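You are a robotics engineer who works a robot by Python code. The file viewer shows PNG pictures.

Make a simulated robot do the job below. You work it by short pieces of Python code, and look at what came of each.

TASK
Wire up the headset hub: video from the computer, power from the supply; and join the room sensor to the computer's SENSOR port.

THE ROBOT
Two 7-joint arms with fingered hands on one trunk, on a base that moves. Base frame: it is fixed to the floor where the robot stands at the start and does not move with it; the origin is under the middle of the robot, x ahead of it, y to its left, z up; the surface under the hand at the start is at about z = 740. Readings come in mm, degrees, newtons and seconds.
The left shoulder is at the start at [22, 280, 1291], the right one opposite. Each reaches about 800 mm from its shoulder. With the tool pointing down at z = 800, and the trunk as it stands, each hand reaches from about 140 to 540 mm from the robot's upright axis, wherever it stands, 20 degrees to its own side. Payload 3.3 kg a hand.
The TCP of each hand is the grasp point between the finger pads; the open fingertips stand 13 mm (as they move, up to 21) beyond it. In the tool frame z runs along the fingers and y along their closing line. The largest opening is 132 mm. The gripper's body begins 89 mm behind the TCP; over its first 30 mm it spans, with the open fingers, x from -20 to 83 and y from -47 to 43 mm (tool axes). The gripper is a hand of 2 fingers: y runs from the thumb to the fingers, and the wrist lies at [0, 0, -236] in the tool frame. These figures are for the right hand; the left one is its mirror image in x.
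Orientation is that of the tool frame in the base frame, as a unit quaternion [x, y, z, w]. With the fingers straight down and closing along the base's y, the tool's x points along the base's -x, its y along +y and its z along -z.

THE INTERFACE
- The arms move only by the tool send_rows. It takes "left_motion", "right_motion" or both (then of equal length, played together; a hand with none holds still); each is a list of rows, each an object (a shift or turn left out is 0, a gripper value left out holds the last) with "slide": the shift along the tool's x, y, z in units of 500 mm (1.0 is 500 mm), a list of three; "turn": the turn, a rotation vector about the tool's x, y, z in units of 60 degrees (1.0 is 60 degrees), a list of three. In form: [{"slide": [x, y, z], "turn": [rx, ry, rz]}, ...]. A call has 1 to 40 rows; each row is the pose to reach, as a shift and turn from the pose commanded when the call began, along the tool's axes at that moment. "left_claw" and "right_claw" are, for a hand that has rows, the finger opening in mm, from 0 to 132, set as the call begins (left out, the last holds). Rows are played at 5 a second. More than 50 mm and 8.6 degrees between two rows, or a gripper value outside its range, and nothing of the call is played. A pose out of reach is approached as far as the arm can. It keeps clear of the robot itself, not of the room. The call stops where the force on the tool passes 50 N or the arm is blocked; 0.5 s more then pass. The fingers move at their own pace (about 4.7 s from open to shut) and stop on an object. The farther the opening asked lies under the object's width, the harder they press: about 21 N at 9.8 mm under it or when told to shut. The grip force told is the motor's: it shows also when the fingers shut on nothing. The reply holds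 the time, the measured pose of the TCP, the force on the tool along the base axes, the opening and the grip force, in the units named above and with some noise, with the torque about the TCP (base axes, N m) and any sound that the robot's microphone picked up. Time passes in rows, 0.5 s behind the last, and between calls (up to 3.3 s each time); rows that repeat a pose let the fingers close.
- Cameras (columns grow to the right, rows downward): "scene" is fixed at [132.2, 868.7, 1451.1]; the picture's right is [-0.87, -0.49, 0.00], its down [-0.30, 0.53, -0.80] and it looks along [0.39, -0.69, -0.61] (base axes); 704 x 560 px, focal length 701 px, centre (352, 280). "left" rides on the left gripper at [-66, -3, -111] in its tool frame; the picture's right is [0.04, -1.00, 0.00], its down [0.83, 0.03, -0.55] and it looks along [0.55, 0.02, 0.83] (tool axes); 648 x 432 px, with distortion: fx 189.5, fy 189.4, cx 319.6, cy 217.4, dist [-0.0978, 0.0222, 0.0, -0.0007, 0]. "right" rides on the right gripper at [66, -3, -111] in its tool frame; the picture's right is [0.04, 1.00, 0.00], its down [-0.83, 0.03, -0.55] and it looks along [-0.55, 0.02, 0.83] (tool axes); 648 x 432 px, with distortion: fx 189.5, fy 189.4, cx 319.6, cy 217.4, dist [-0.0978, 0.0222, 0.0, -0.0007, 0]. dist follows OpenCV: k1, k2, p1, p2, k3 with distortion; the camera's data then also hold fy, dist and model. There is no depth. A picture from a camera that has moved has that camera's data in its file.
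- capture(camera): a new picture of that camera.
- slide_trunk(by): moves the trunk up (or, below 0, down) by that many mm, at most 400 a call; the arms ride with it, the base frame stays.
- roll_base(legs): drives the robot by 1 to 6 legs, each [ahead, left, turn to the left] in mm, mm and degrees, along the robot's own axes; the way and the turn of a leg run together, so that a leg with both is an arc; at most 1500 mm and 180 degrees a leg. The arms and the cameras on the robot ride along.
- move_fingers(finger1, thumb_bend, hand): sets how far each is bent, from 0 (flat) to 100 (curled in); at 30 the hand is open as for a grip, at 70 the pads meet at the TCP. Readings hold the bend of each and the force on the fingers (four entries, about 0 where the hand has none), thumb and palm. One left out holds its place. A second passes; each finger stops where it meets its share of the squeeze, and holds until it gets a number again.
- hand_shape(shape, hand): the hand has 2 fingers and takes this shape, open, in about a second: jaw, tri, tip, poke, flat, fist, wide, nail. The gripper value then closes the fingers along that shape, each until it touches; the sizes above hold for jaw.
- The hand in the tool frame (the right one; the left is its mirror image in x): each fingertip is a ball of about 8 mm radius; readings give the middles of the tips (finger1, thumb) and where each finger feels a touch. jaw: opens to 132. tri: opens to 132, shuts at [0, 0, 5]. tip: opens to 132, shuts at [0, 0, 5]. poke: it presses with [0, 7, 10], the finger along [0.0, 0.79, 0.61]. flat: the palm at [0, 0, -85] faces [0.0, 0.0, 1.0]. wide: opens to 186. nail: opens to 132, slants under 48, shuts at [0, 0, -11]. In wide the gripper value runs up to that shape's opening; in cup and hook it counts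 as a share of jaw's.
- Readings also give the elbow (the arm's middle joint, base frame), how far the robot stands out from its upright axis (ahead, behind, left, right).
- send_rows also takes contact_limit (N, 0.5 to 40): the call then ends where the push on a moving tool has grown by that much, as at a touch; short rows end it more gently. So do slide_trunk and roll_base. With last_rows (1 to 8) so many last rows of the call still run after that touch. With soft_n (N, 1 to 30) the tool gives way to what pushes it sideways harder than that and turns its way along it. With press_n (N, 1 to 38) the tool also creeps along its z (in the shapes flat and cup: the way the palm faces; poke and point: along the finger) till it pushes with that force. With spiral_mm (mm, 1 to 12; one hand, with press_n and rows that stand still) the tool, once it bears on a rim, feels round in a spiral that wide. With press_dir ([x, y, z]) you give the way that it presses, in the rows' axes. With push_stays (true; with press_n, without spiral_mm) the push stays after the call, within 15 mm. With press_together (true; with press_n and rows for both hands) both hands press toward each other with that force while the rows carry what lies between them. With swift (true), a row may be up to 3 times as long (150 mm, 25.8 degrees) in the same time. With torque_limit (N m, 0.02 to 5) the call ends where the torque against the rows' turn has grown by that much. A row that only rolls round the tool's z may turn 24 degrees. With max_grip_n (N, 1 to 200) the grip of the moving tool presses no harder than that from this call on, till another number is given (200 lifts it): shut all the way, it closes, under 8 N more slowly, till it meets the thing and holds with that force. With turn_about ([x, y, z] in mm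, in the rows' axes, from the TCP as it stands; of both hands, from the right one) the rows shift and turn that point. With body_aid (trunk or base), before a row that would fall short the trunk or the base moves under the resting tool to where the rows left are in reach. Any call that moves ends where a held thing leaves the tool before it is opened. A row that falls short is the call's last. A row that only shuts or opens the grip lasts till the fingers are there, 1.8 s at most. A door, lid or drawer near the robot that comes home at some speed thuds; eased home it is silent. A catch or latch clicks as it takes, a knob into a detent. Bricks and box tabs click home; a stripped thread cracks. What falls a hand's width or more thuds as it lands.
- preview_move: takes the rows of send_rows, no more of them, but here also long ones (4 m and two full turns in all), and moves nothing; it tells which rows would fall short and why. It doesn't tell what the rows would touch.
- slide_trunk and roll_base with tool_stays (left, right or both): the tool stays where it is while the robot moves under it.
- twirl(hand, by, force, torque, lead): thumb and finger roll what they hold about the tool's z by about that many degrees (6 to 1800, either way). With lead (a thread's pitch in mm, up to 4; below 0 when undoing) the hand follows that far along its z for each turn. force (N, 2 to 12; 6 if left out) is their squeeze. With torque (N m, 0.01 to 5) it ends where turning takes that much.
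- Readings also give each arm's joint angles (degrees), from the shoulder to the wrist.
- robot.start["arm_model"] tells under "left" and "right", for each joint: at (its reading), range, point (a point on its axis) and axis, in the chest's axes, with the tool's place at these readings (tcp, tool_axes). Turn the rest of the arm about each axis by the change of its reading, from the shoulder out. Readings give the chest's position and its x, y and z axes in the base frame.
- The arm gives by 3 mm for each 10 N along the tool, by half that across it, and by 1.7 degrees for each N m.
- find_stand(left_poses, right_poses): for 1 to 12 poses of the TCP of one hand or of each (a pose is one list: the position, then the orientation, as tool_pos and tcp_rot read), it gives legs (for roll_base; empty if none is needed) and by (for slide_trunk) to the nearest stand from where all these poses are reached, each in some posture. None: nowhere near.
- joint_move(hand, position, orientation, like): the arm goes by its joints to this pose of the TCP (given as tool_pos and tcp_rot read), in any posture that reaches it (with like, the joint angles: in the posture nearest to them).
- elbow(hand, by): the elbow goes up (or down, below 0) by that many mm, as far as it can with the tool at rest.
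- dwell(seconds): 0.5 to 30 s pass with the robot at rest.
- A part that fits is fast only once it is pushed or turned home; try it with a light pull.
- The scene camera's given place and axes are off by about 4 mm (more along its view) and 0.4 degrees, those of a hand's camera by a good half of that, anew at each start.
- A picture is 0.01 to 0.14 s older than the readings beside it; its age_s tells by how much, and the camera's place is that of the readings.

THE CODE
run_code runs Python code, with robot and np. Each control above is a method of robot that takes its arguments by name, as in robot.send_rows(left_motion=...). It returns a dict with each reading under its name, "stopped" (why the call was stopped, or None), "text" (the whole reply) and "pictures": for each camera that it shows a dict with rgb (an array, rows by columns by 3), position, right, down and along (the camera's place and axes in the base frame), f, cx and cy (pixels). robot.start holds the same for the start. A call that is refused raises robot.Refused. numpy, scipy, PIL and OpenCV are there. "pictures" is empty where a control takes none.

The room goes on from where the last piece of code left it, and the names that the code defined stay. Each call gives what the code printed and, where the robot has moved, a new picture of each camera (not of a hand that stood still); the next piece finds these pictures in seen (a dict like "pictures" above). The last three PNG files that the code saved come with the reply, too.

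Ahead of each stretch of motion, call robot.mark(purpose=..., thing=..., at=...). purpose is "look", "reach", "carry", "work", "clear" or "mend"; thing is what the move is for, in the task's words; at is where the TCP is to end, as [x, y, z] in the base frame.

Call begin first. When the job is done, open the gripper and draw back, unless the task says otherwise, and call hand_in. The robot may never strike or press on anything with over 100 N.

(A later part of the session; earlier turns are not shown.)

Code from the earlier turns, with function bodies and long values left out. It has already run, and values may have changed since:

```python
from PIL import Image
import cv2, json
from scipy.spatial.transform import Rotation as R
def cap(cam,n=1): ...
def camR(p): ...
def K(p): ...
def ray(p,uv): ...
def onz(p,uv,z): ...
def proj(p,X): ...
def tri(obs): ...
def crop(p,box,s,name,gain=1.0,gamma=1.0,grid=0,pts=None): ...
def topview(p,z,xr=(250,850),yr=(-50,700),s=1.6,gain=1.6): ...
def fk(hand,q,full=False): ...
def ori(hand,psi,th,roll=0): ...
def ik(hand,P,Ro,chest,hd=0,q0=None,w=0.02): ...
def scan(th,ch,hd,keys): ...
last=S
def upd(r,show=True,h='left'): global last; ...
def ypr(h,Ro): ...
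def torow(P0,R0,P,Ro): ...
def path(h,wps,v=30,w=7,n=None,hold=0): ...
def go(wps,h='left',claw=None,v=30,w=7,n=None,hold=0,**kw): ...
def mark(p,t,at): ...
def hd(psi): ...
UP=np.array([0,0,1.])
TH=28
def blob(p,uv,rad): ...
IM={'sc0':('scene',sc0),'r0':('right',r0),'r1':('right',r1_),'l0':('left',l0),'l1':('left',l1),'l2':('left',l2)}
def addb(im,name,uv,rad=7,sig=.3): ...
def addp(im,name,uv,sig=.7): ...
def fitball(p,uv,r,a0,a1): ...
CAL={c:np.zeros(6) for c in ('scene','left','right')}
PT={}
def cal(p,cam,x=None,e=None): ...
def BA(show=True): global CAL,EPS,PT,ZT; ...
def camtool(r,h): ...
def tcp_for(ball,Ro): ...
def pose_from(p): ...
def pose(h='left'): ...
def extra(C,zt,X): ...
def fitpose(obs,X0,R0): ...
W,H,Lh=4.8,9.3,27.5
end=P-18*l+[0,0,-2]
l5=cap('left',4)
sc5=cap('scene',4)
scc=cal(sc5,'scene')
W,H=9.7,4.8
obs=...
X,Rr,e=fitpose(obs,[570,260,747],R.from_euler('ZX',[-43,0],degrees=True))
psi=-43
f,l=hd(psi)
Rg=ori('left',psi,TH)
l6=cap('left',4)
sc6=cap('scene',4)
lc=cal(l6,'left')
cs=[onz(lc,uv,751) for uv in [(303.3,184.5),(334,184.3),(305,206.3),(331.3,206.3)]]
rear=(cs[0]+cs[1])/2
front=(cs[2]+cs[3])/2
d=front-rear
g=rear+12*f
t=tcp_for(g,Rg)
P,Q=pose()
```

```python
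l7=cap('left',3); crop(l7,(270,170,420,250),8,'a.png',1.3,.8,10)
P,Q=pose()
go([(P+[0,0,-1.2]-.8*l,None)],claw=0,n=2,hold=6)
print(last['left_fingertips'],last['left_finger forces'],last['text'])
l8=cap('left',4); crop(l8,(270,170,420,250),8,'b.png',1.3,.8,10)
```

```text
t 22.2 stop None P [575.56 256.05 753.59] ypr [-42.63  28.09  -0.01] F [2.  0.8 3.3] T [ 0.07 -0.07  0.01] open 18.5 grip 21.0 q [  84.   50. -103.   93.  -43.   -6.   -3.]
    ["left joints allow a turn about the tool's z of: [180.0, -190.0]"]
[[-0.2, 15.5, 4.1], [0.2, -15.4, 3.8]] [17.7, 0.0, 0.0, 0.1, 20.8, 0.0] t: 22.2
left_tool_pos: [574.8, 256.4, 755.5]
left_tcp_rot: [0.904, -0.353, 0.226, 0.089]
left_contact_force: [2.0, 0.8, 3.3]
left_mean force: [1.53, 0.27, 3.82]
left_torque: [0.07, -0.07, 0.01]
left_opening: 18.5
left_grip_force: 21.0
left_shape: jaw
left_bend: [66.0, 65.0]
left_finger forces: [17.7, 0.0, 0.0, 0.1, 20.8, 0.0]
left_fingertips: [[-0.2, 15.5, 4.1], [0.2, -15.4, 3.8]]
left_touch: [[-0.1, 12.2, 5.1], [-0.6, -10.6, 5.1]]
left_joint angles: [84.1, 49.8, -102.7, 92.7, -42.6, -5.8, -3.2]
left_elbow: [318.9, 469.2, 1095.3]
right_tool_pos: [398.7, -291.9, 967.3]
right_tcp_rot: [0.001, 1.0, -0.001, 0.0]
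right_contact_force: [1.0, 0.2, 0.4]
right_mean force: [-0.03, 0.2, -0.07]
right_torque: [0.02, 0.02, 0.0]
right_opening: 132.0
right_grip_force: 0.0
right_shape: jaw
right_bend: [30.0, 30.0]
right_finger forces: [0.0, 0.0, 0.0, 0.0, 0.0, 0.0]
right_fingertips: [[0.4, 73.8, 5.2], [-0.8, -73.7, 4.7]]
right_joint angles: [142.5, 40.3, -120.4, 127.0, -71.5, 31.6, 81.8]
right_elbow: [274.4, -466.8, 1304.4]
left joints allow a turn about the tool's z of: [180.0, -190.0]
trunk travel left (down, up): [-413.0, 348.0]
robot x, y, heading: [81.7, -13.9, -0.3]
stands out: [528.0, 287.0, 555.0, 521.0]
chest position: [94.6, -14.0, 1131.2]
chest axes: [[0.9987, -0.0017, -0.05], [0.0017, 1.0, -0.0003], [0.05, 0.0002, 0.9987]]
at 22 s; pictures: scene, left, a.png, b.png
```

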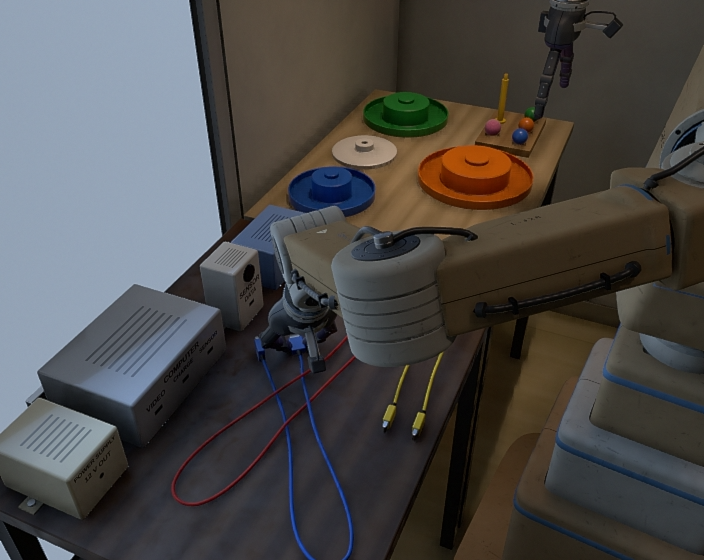

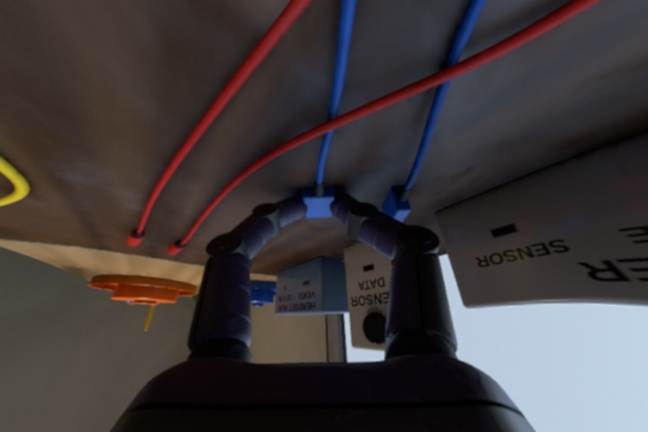

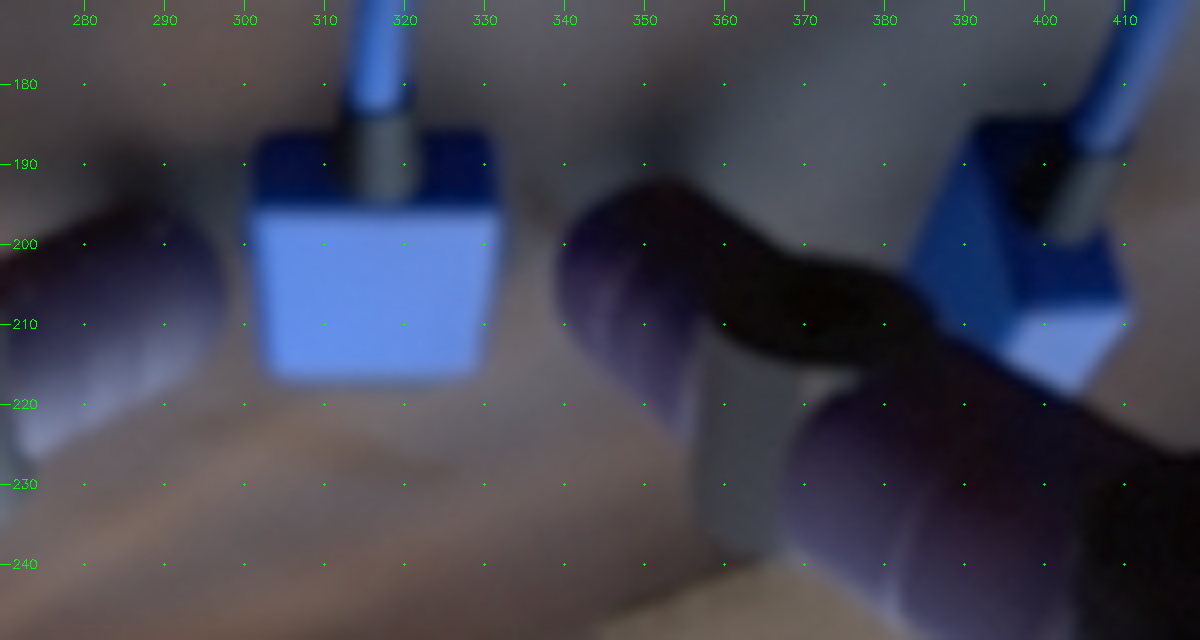

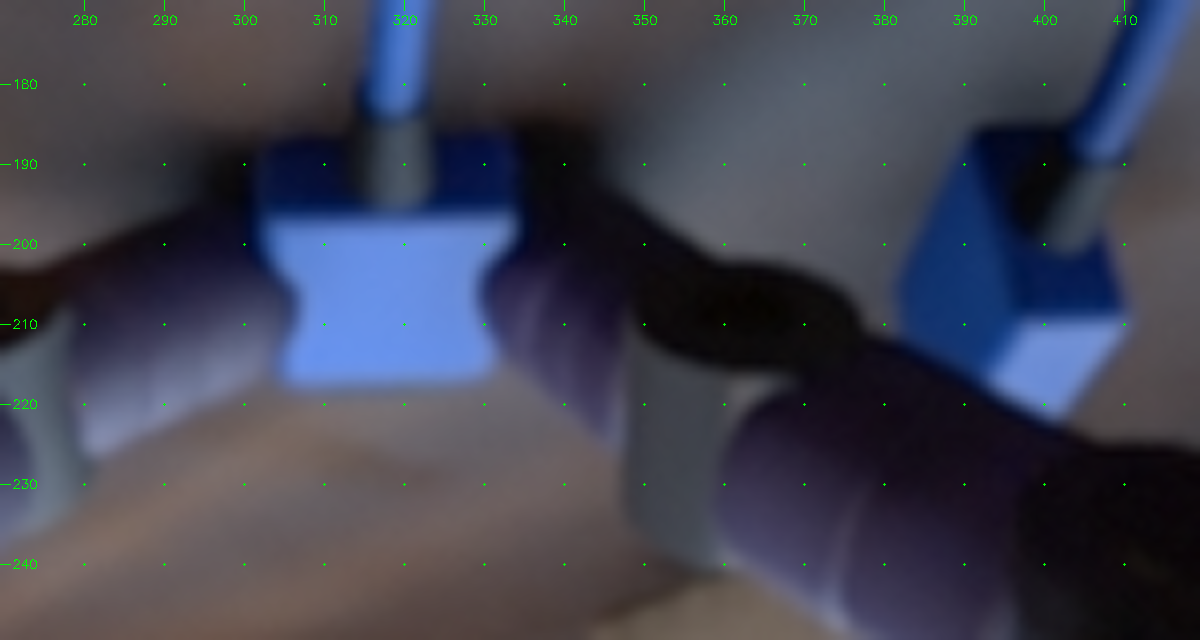

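```python
def meas():
    P1,Q1=pose_from(robot.capture(camera='left')['pictures']['left'])
    return (P1+np.array(last['left_tool_pos']))/2,R.concatenate([Q1,R.from_quat(last['left_tcp_rot'])]).mean()
Pm,Qm=meas()
CMD=[Pm-np.array([.2,0,1.1]),Rg,1.0]   # position, rotation, variance
def pose(h='left'):
    if h=='left': return CMD[0].copy(),CMD[1]
    return np.array(last[h+'_tool_pos'],float),R.from_quat(last[h+'_tcp_rot'])
def force(): return np.array(last.get('left_mean force',last['left_contact_force']),float)
def upd(r,show=True,h='left'):
    global last
    last=r
    P,Ro=meas()
    if show:
        print('t',r.get('t'),'P',P,'ypr',ypr(h,Ro),'F',force(),'T',np.array(r[h+'_torque']),'open',r[h+'_opening'],'grip',r[h+'_grip_force'],'q',np.round(r[h+'_joint angles']))
        ex=[l for l in r['text'].split('\n') if not l.startswith(('left_','right_','t:','trunk travel','robot x','stands out','chest ','left joints allow','right joints allow'))]
        if ex: print('   ',ex)
    return r
def fuse(reset=False):
    Pm,Qm=meas(); Ft=Qm.inv().apply(force()); Pm=Pm-Qm.apply(Ft*[.15,.15,.3])
    if reset: CMD[:]=[Pm,Qm,1.0]; return
    if np.linalg.norm(Ft)>2.5: return
    if np.linalg.norm(Pm-CMD[0])>3: print('   off by',Pm-CMD[0]); CMD[2]+=2
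    k=CMD[2]/(CMD[2]+1); CMD[0]=CMD[0]+k*(Pm-CMD[0]); CMD[1]=CMD[1]*R.from_rotvec(k*(CMD[1].inv()*Qm).as_rotvec()); CMD[2]*=(1-k)
def go(wps,claw=None,v=30,w=7,n=None,hold=0,**kw):
    rows=path('left',wps,v,w,n,hold); a={'left_motion':rows}
    if claw is not None: a['left_claw']=claw
    r=upd(robot.send_rows(**a,**kw))
    d=np.array(rows[-1]['slide'])*500
    CMD[0]=CMD[0]+CMD[1].apply(d); CMD[1]=CMD[1]*R.from_rotvec(np.array(rows[-1]['turn'])*60,degrees=True); CMD[2]+=.02+np.linalg.norm(d)/400
    if r['stopped'] or 'press_n' in kw:
        Qk=CMD[1]; fuse(True)
        if (Qk.inv()*CMD[1]).magnitude()<.015: CMD[1]=Qk
    else: fuse()
    return r
PS=5.8; fn,ln=hd(PS); Rp=ori('left',PS,TH)
def tcp_at(port,gap,ahead=23.5,below=3.3): return np.array(port)-(gap+ahead)*fn+below*UP-4*Rp.apply([0,0,1])
t=tcp_at(PT['hubV'],12); P,Q=pose()
mark('carry','video lead plug to hub VIDEO',t)
go([(P+[0,-3,22],Rg),([612,175,790],ori('left',-15,TH)),(t,Rp)],v=20)
l9=cap('left',6); sc9=cap('scene',6)
crop(l9,(270,170,370,260),11,'a.png',1.5,.8,10)
crop(sc9,(240,220,340,310),10,'b.png',1.6,.8,10)
```

```text
t 25.6 P [646.61 118.09 780.71] ypr [ 6.   27.81 -0.01] F [ 0.8 -0.2 -0.1] T [ 0.   -0.01 -0.04] open 17.9 grip 9.8 q [ 85.   8. -94.  65. -68. -29.  60.]
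at 26 s; pictures: scene, left, a.png, b.png
```

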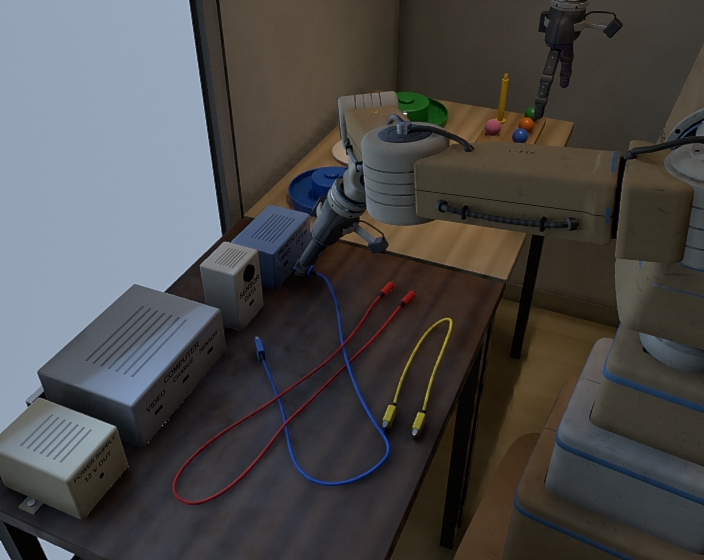

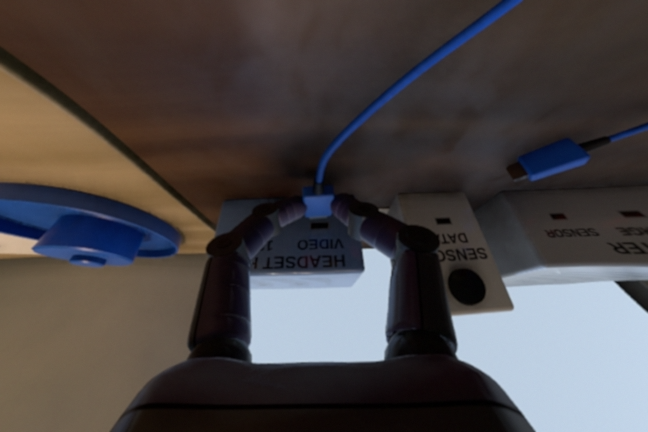

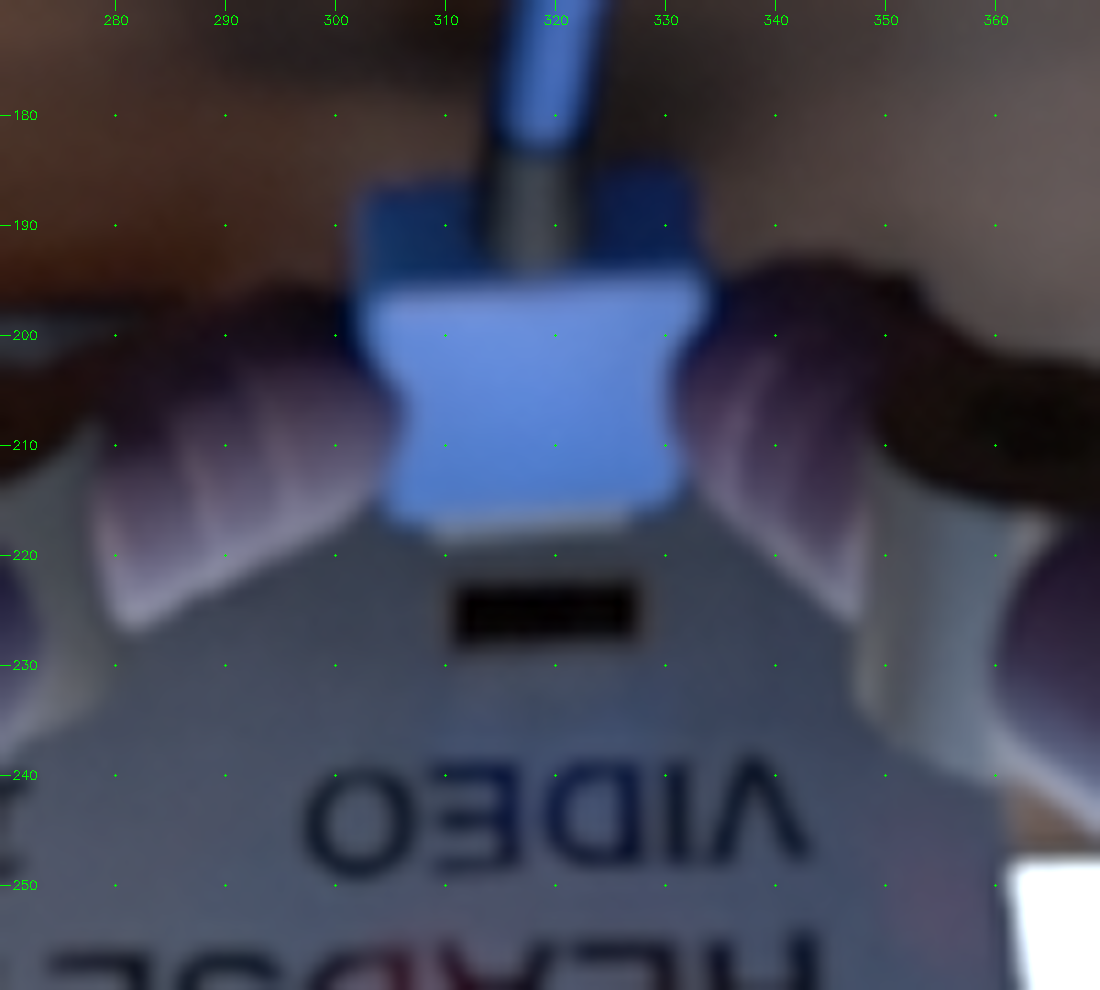

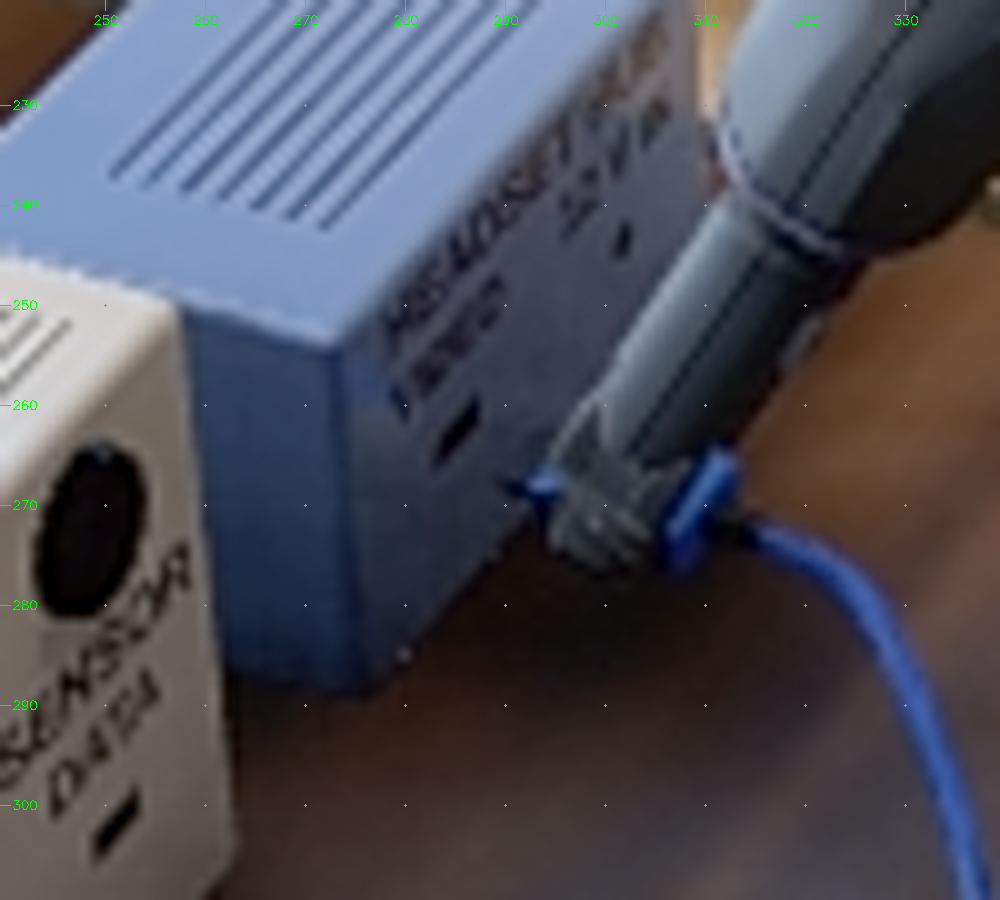

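```python
def lum(p): return (p['rgbf']@np.array([.299,.587,.114],np.float32))
def edgepts(p,A,B,ts,rad=2.0,pol=0,inside=None):
    g=lum(p);A=np.array(A,float);B=np.array(B,float)
    a,b=proj(p,[A,B]); d=(b-a)/np.linalg.norm(b-a); n=np.array([-d[1],d[0]])
    if inside is not None and (proj(p,inside)-a)@n>0: n=-n
    out=[]
    for t in ts:
        c=proj(p,A+t*(B-A)); rr=np.arange(-rad-1,rad+1.01,.0625)
        xy=(c[None,None]+rr[None,:,None]*n+np.array([-.7,0,.7])[:,None,None]*d).astype(np.float32)
        v=cv2.remap(g,xy[...,0].copy(),xy[...,1].copy(),cv2.INTER_LANCZOS4).mean(0); dv=v[32:]-v[:-32]
        dv=np.abs(dv) if pol==0 else pol*dv
        k=np.argmax(dv); out.append((t,c+rr[k+16]*n,n,dv[k]))
    return out
def plug_edges(D,held):
    W,H,Lh=D[:3]
    side=[.04,.1,.9,.96] if held else np.linspace(.1,.9,7)
    return [((0,-W,H),(0,W,H),[.1,.17,.24,.76,.83,.9],-1),((Lh,-W,H),(Lh,W,H),[.07,.12,.88,.93],-1),((0,W,H),(Lh,W,H),side,-1),((0,-W,H),(Lh,-W,H),side,-1)]
def showpts(p,pts,box,s,name,gain=1.5): crop(p,box,s,name,gain,.8,10,pts=np.array(pts))
IM['l9']=('left',l9)
print(addb('l9','hubV',(319,225),(13,6)),addb('l9','sens',(443,220),(12,6)),addb('l9','compS',(558,216),(12,6),.5),addb('l9','compC',(632,213),(14,7),.8))
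BA(False);print(CAL,ZT,PT['hubV'],EPS['l9'])
def quad(p,uvs,tss,pol):
    # sub-pixel quadrilateral from rough corners
    g=lum(p);uvs=np.array(uvs,float);cen=uvs.mean(0);lines=[];allp=[]
    for i in range(4):
        a,b=uvs[i],uvs[(i+1)%4];d=(b-a)/np.linalg.norm(b-a);n=np.array([-d[1],d[0]])
        if (cen-a)@n>0:n=-n
        pts=[]
        for t in tss[i]:
            c=a+t*(b-a); rr=np.arange(-2.5,2.51,.0625)
            xy=(c[None,None]+rr[None,:,None]*n+np.array([-.7,0,.7])[:,None,None]*d).astype(np.float32)
            v=cv2.remap(g,xy[...,0].copy(),xy[...,1].copy(),cv2.INTER_LANCZOS4).mean(0); dv=pol*(v[32:]-v[:-32]); pts.append(c+rr[np.argmax(dv)+16]*n)
        pts=np.array(pts);allp+=list(pts);m=pts.mean(0)
        dd=np.linalg.svd(pts-m)[2][0] if np.ptp(tss[i])*np.linalg.norm(b-a)>6 else d
        nn=np.array([-dd[1],dd[0]]);lines.append((nn,nn@m))
    return np.array([np.linalg.solve([lines[i-1][0],lines[i][0]],[lines[i-1][1],lines[i][1]]) for i in range(4)]),np.array(allp)
REAR=[.1,.17,.24,.76,.83,.9];SIDE=[.08,.14,.84,.9];FR=[.08,.12,.88,.92]
q7,_=quad(l7,[(300.7,195.7),(332,195.7),(329.3,217),(302.5,217)],[REAR,SIDE,FR,SIDE],-1)
q8,_=quad(l8,[(302.5,196.5),(334,196),(331.3,217.3),(304.5,218)],[REAR,SIDE,FR,SIDE],-1)
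q9,p9=quad(l9,[(302,196.3),(334,194),(331.3,215.7),(304.5,217.3)],[REAR,SIDE,FR,SIDE],-1)
AL=np.linspace(.15,.85,8)
qp,pp=quad(l9,[(310.5,222.3),(327.7,221.7),(327.9,227.8),(310.7,228.5)],[AL,[.4,.6],AL,[.4,.6]],1)
print(q7,q8,q9,qp,sep='\n')
def onplane(p,uv,X,n): v=ray(p,uv);return p['position']+v*((X-p['position'])@n)/(v@n)
lc=cal(l9,'left',e=EPS['l9'])
print(np.array([[(onplane(lc,u,PT['hubV'],fn)-PT['hubV'])@a for a in (ln,UP)] for u in qp]))
c7=np.array([onz(cal(l7,'left'),u,751.5) for u in q7]);print([np.linalg.norm(c7[i]-c7[i-1]) for i in range(4)])
def plugfit(p,q,D,X0,psi):
    W,H,Lh=D[:3]
    return fitpose([(p,m,u) for m,u in zip([(0,-W,H),(0,W,H),(Lh,W,H),(Lh,-W,H)],q)],X0,R.from_euler('z',psi,degrees=True))
DB=(9.8,5,27.3)
for p,q,ps in ((cal(l7,'left'),q7,-43),(cal(l8,'left'),q8,-43),(lc,q9,6)):
    X,Rr,e=plugfit(p,q,DB,pose_from(p)[0],ps);print(X,Rr.as_euler('ZYX',degrees=True),np.abs(e).max())
showpts(l9,np.vstack([p9,pp]),(290,180,345,235),18,'a.png')
crop(l9,(490,120,630,200),9,'b.png',1.8,.8,10)
```

```text
[319.04 225.15] [442.85 220.59] [557.57 215.94] [631.26 213.51]
{'scene': array([-2.11,  1.77, -6.67, -0.37, -0.21,  0.01]), 'left': array([ 0.53, -1.29,  2.48, -0.13,  0.08,  0.1 ]), 'right': array([ 0.05, -0.51, -3.9 ,  0.1 ,  0.16, -0.09])} 740.653038960734 [684.77 121.4  773.13] [ 0.09  0.02 -0.02 -0.    0.02  0.04]
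[[301.44 196.04]
 [331.9  196.26]
 [328.63 216.2 ]
 [304.04 216.42]]
[[302.48 197.19]
 [333.93 196.66]
 [330.96 216.6 ]
 [305.84 217.45]]
[[302.28 196.47]
 [333.87 194.3 ]
 [330.53 215.34]
 [305.55 217.23]]
[[310.51 222.67]
 [327.48 222.47]
 [327.64 227.59]
 [310.7  228.41]]
[[-7.44 -2.61]
 [ 7.36 -2.24]
 [ 7.3   2.69]
 [-7.27  2.93]]
[np.float64(26.851752314304605), np.float64(19.34838876334499), np.float64(26.416567506294996), np.float64(18.631026627790398)]
[568.89 260.83 744.64] [-46.43  -0.03   0.47] 0.3070052809126764
[568.72 263.24 745.43] [-44.71   0.63  -0.38] 0.35386759448567773
[635.62 117.13 771.61] [ 3.47  0.09 -3.91] 0.4351697414843443
at 26 s; pictures: a.png, b.png
```

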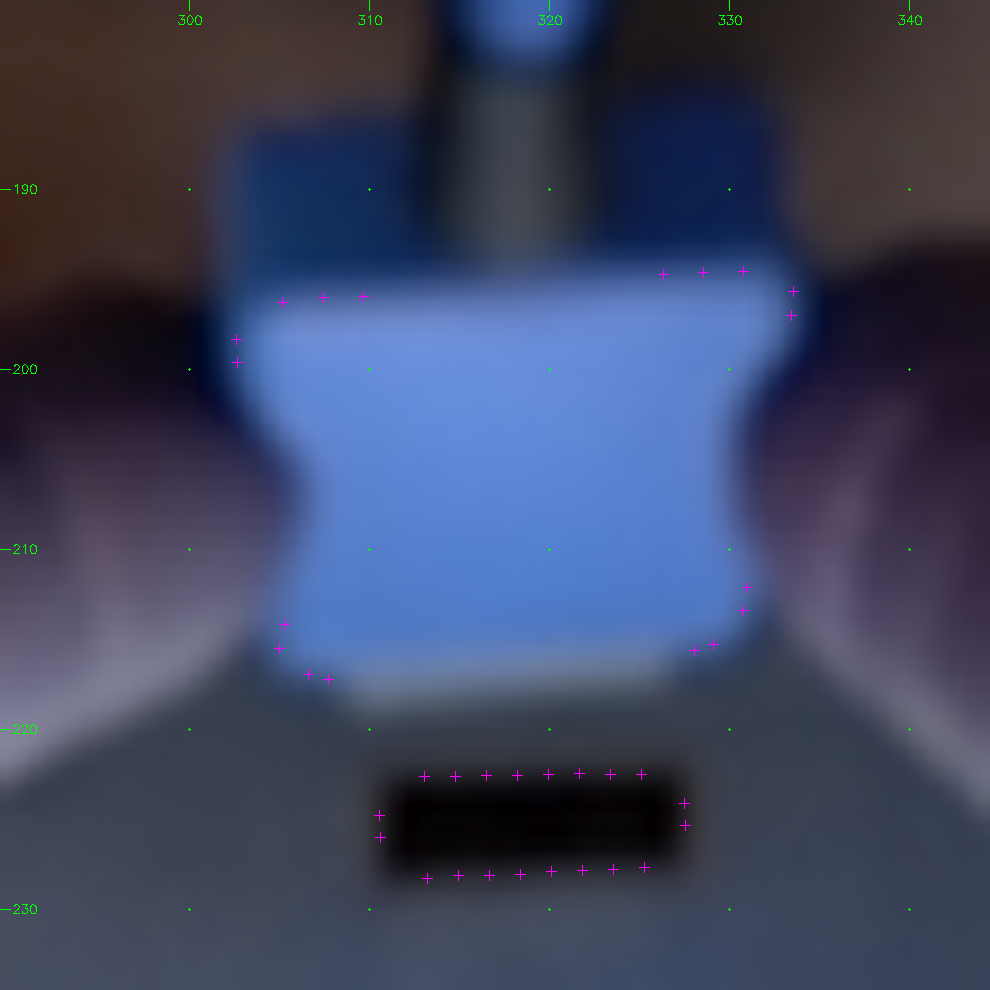

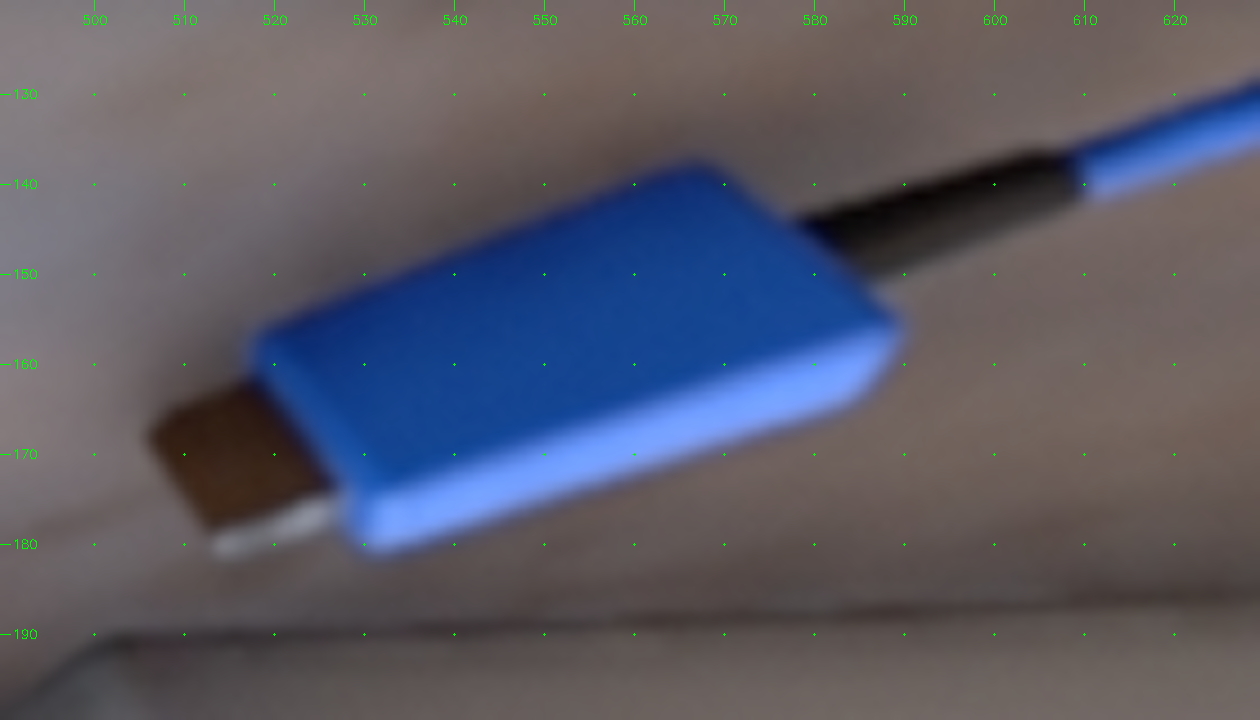

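```python
f2,l2v=hd(-44.5); X2=PT['b2r']
def loc(uv,off): 
    v=onplane(lc,uv,X2+off*l2v,l2v)-X2; return np.round([v@f2,v[2]],1)
print([loc(u,-5) for u in [(567.5,137),(590,155),(531.5,174.5),(517,157)]])
print([loc(u,-2.25) for u in [(505.8,167.5),(513,179),(526,174),(518,161.5)]])
X,Rr,e=plugfit(lc,q9,DB,pose()[0],6)
print(proj(lc,[X+Rr.apply(m) for m in [(35.5,-7,2.2),(35.5,7,2.2),(0,-9.8,-5),(0,9.8,-5)]]))
scc=cal(sc9,'scene')
ms=[(35.5,7,2.2),(35.5,7,-2.2),(0,-9.8,5),(0,9.8,5),(0,9.8,-5),(27.3,9.8,5)]
showpts(sc9,proj(scc,[X+Rr.apply(m) for m in ms]+[PT['hubV']]),(275,250,325,285),22,'a.png',2.2)
```

```text
[array([ -0.5, -18.4]), array([-0.8,  0.6]), array([26.2,  0.9]), array([ 26.9, -17.9])]
[array([ 35.9, -14. ]), array([36.1, -1.9]), array([27.8, -2.4]), array([ 27.2, -15.2])]
[[309.03 218.8 ]
 [326.47 217.49]
 [301.88 183.9 ]
 [331.67 181.95]]
at 26 s; pictures: a.png
```

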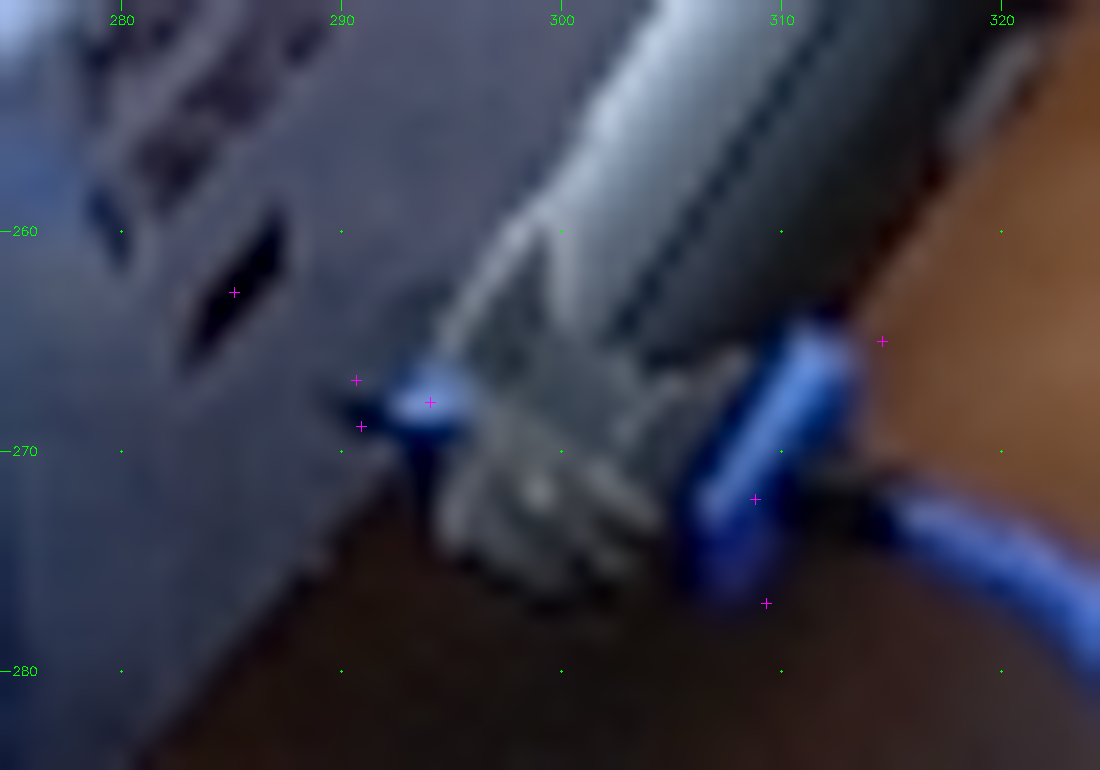

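```python
DB=(9.95,5,27.8,36.7)
def align(X,Rr,port,gap,Ltip):
    P,Q=pose(); tip=X+Rr.apply([Ltip,0,0]); dR=R.from_euler('z',PS,degrees=True)*Rr.inv()
    d=port-tip; print('plug ypr',Rr.as_euler('ZYX',degrees=True),'port-tip (fwd,left,up)',np.array([d@fn,d@ln,d[2]]))
    return port-gap*fn+dR.apply(P-tip),dR*Q
X,Rr,e=plugfit(lc,q9,DB,pose()[0],6)
t,Qi=align(X,Rr,PT['hubV'],3,DB[3]);print(t,ypr('left',Qi))
mark('carry','video lead plug to hub VIDEO',t)
go([(t,Qi)],v=4,w=2)
l10=cap('left',6); sc10=cap('scene',6)
crop(l10,(290,180,345,235),18,'a.png',1.5,.8,10)
crop(sc10,(275,250,325,285),22,'b.png',2.2,.8,10)
```

```text
plug ypr [ 3.47  0.19 -3.9 ] port-tip (fwd,left,up) [11.2   0.81  2.68]
[654.75 118.19 783.44] [ 8.25 28.25  3.88]
t 26.8 P [654.15 118.84 783.57] ypr [ 8.18 28.55  3.82] F [ 0.4  0.1 -0.5] T [ 0.02  0.02 -0.03] open 17.9 grip 10.3 q [ 86.   2. -96.  57. -70. -30.  59.]
at 27 s; pictures: scene, left, a.png, b.png
```

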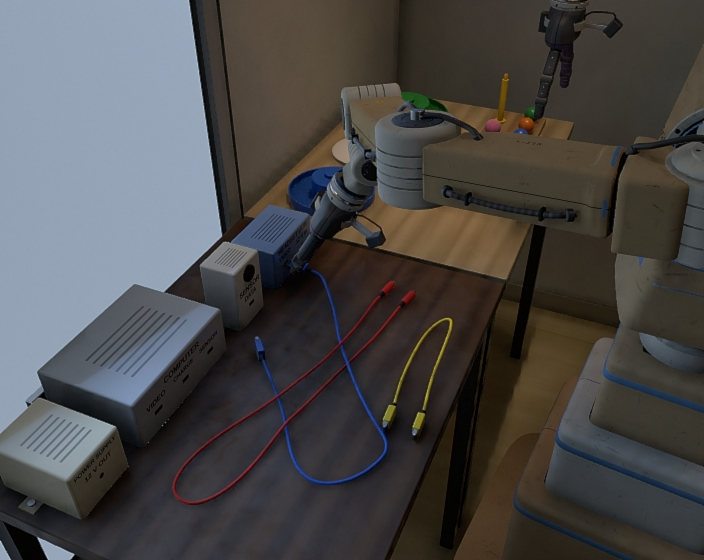

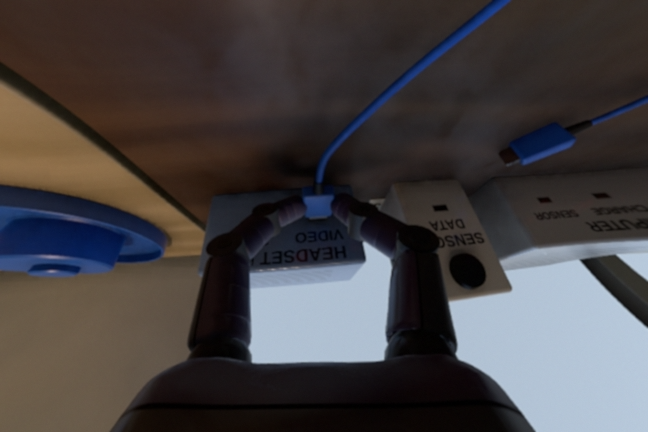

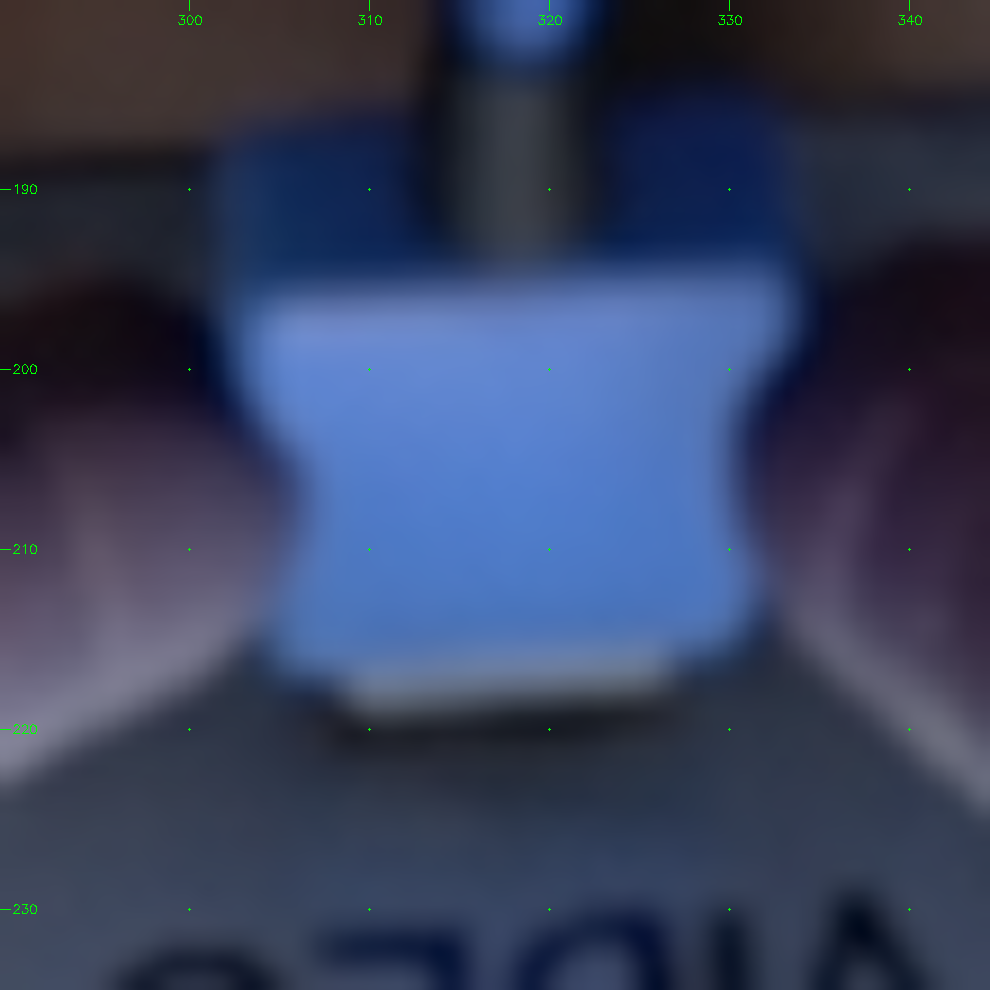

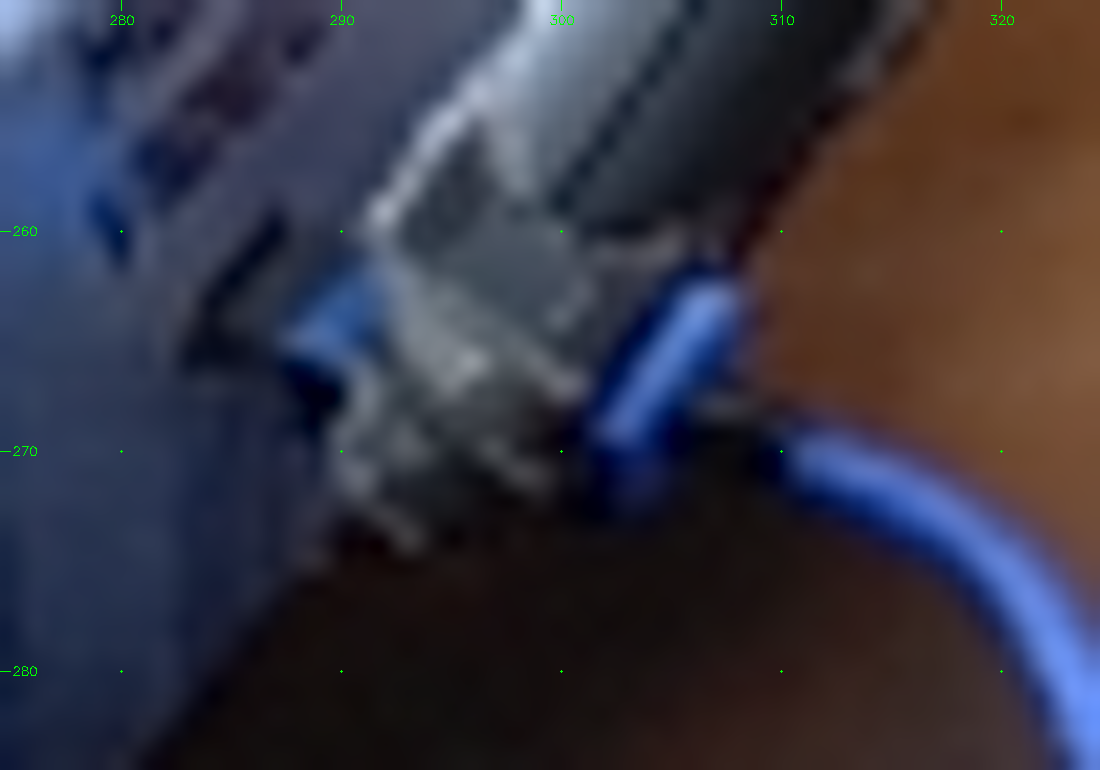

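```python
P,Q=pose(); Pin0=P.copy()
t=P+14*fn-0.2*ln
mark('work','push video plug into hub VIDEO',t)
go([(t,None)],v=1.2,contact_limit=7)
print('adv',(meas()[0]-Pin0)@fn)
def look(sbox,n=5,lbox=(285,175,350,240)):
    a=cap('left',n); b=cap('scene',n)
    A=crop(a,lbox,12,None,1.6,.8,10); B=crop(b,sbox,A.shape[0]/(sbox[3]-sbox[1]),None,2.2,.8,10)
    h=min(len(A),len(B)); Image.fromarray(np.hstack([A[:h],B[:h]])).save('a.png'); return a,b
l11,sc11=look((272,243,322,288))
```

```text
t 29.7 P [661.94 116.15 784.75] ypr [ 8.05 28.57  3.73] F [-3.2 -0.7  0.2] T [ 0.03  0.01 -0.01] open 14.8 grip 22.0 q [ 86.   1. -96.  53. -69. -28.  57.]
    ["stopped in row 11 (left hand): the force on the tool changed by as much as was asked; the commanded pose now lies on the row's line, as far along as the tool got"]
adv 7.214597629379791
at 30 s; pictures: scene, left, a.png
```

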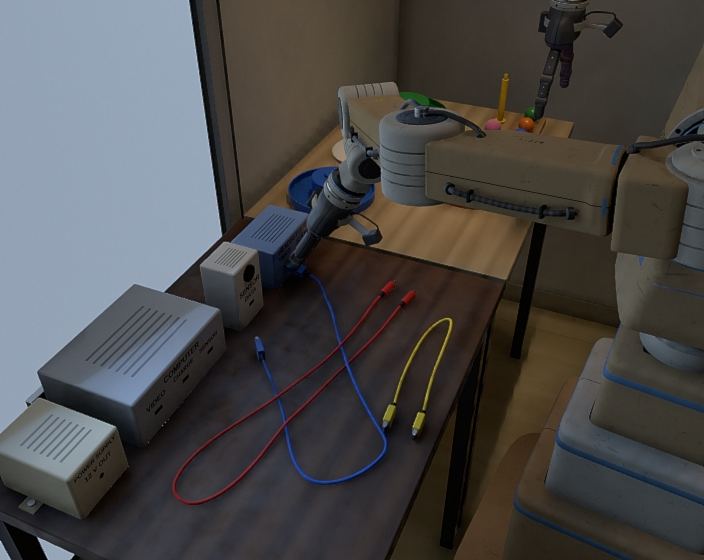

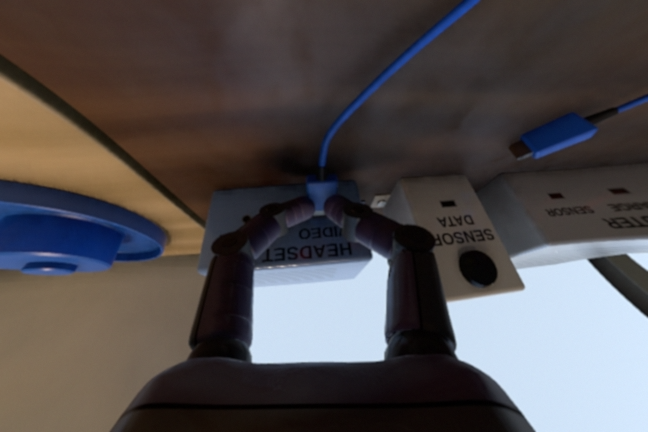

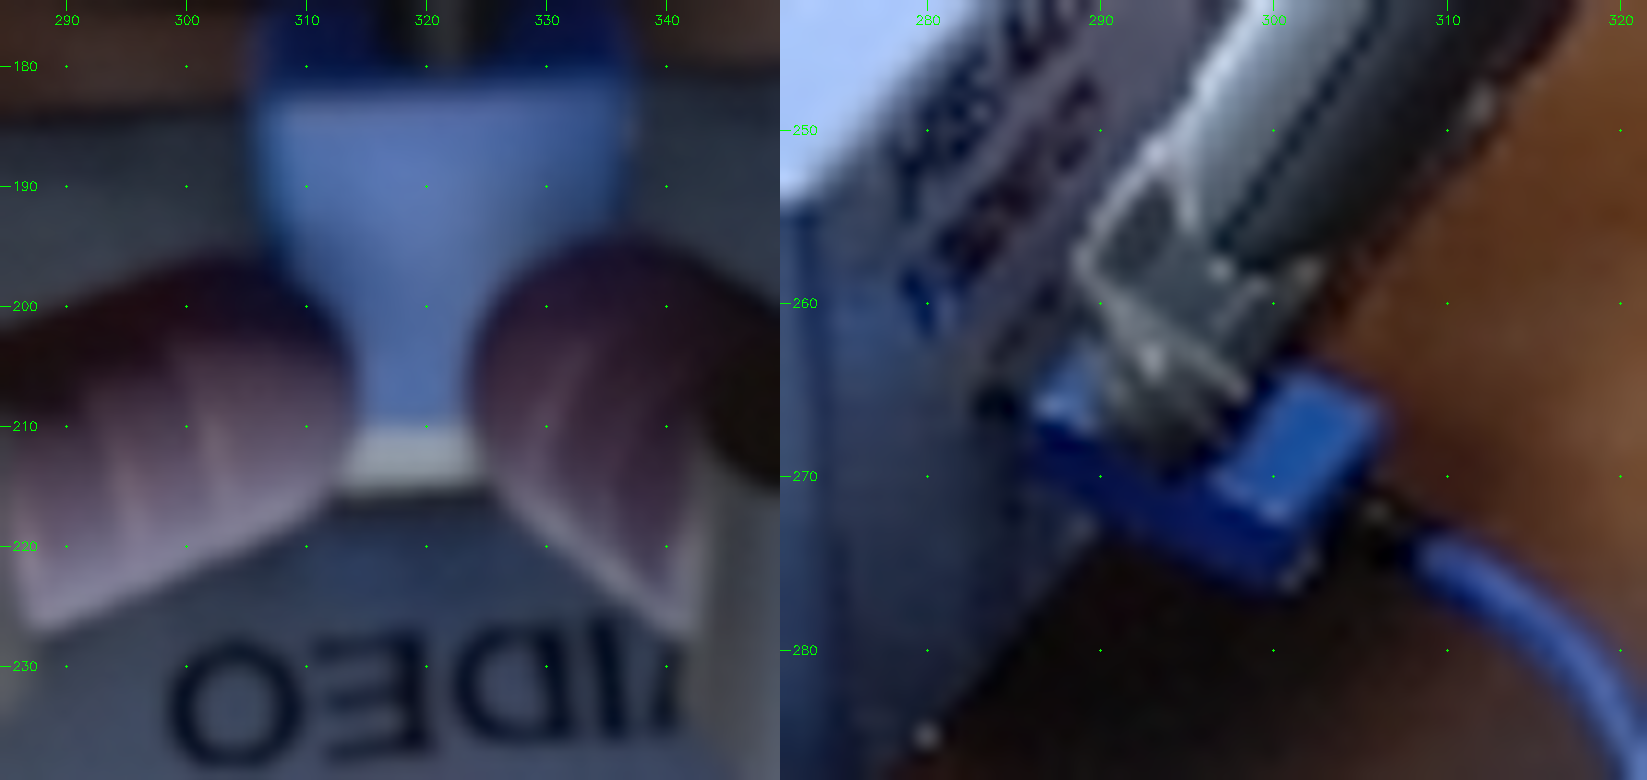

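```python
print(last['text'])
l11=cap('left',10);sc11=cap('scene',10)
crop(l11,(260,155,380,250),10,'a.png',2,.7,10)
crop(sc11,(275,250,315,283),28,'b.png',2.6,.7,10)
rr=cap('right',8);print(proj(rr,PT['hubV']))
crop(rr,(440,235,520,300),14,'c.png',2.2,.8,10)
```

```text
t: 29.7
left_tool_pos: [662.2, 116.5, 784.2]
left_tcp_rot: [0.967, 0.06, 0.244, -0.049]
left_contact_force: [-3.2, -0.7, 0.2]
left_torque: [0.03, 0.01, -0.01]
left_opening: 14.8
left_grip_force: 22.0
left_shape: jaw
left_bend: [70.0, 66.0]
left_finger forces: [16.7, 0.1, 0.0, 0.1, 14.1, 0.0]
left_fingertips: [[0.1, 10.0, 3.4], [-0.4, -10.9, 3.3]]
left_touch: [[2.1, 7.5, 11.2], [-3.2, -13.0, 11.4]]
left_joint angles: [85.9, 0.7, -95.9, 53.2, -69.0, -28.3, 56.6]
left_elbow: [402.0, 239.8, 1096.2]
right_tool_pos: [399.8, -294.1, 966.7]
right_tcp_rot: [0.001, 1.0, 0.0, 0.0]
right_contact_force: [0.3, 0.0, -0.3]
right_torque: [0.01, 0.0, 0.0]
right_opening: 132.0
right_grip_force: 0.2
right_shape: jaw
right_bend: [30.0, 30.0]
right_finger forces: [0.1, 0.1, 0.1, 0.0, 0.0, 0.1]
right_fingertips: [[0.4, 73.8, 5.2], [-0.8, -73.7, 4.7]]
right_joint angles: [142.5, 40.3, -120.4, 127.0, -71.5, 31.6, 81.8]
right_elbow: [274.5, -464.0, 1304.6]
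left joints allow a turn about the tool's z of: [260.0, -270.0]
trunk travel left (down, up): [-413.0, 348.0]
robot x, y, heading: [81.7, -13.9, -0.3]
stands out: [595.0, 287.0, 332.0, 523.0]
chest position: [95.4, -16.3, 1131.4]
chest axes: [[0.9987, -0.0016, -0.0501], [0.0016, 1.0, 0.0012], [0.0501, -0.0013, 0.9987]]
stopped in row 11 (left hand): the force on the tool changed by as much as was asked; the commanded pose now lies on the row's line, as far along as the tool got
[475.7  270.15]
at 30 s; pictures: a.png, b.png, c.png
```

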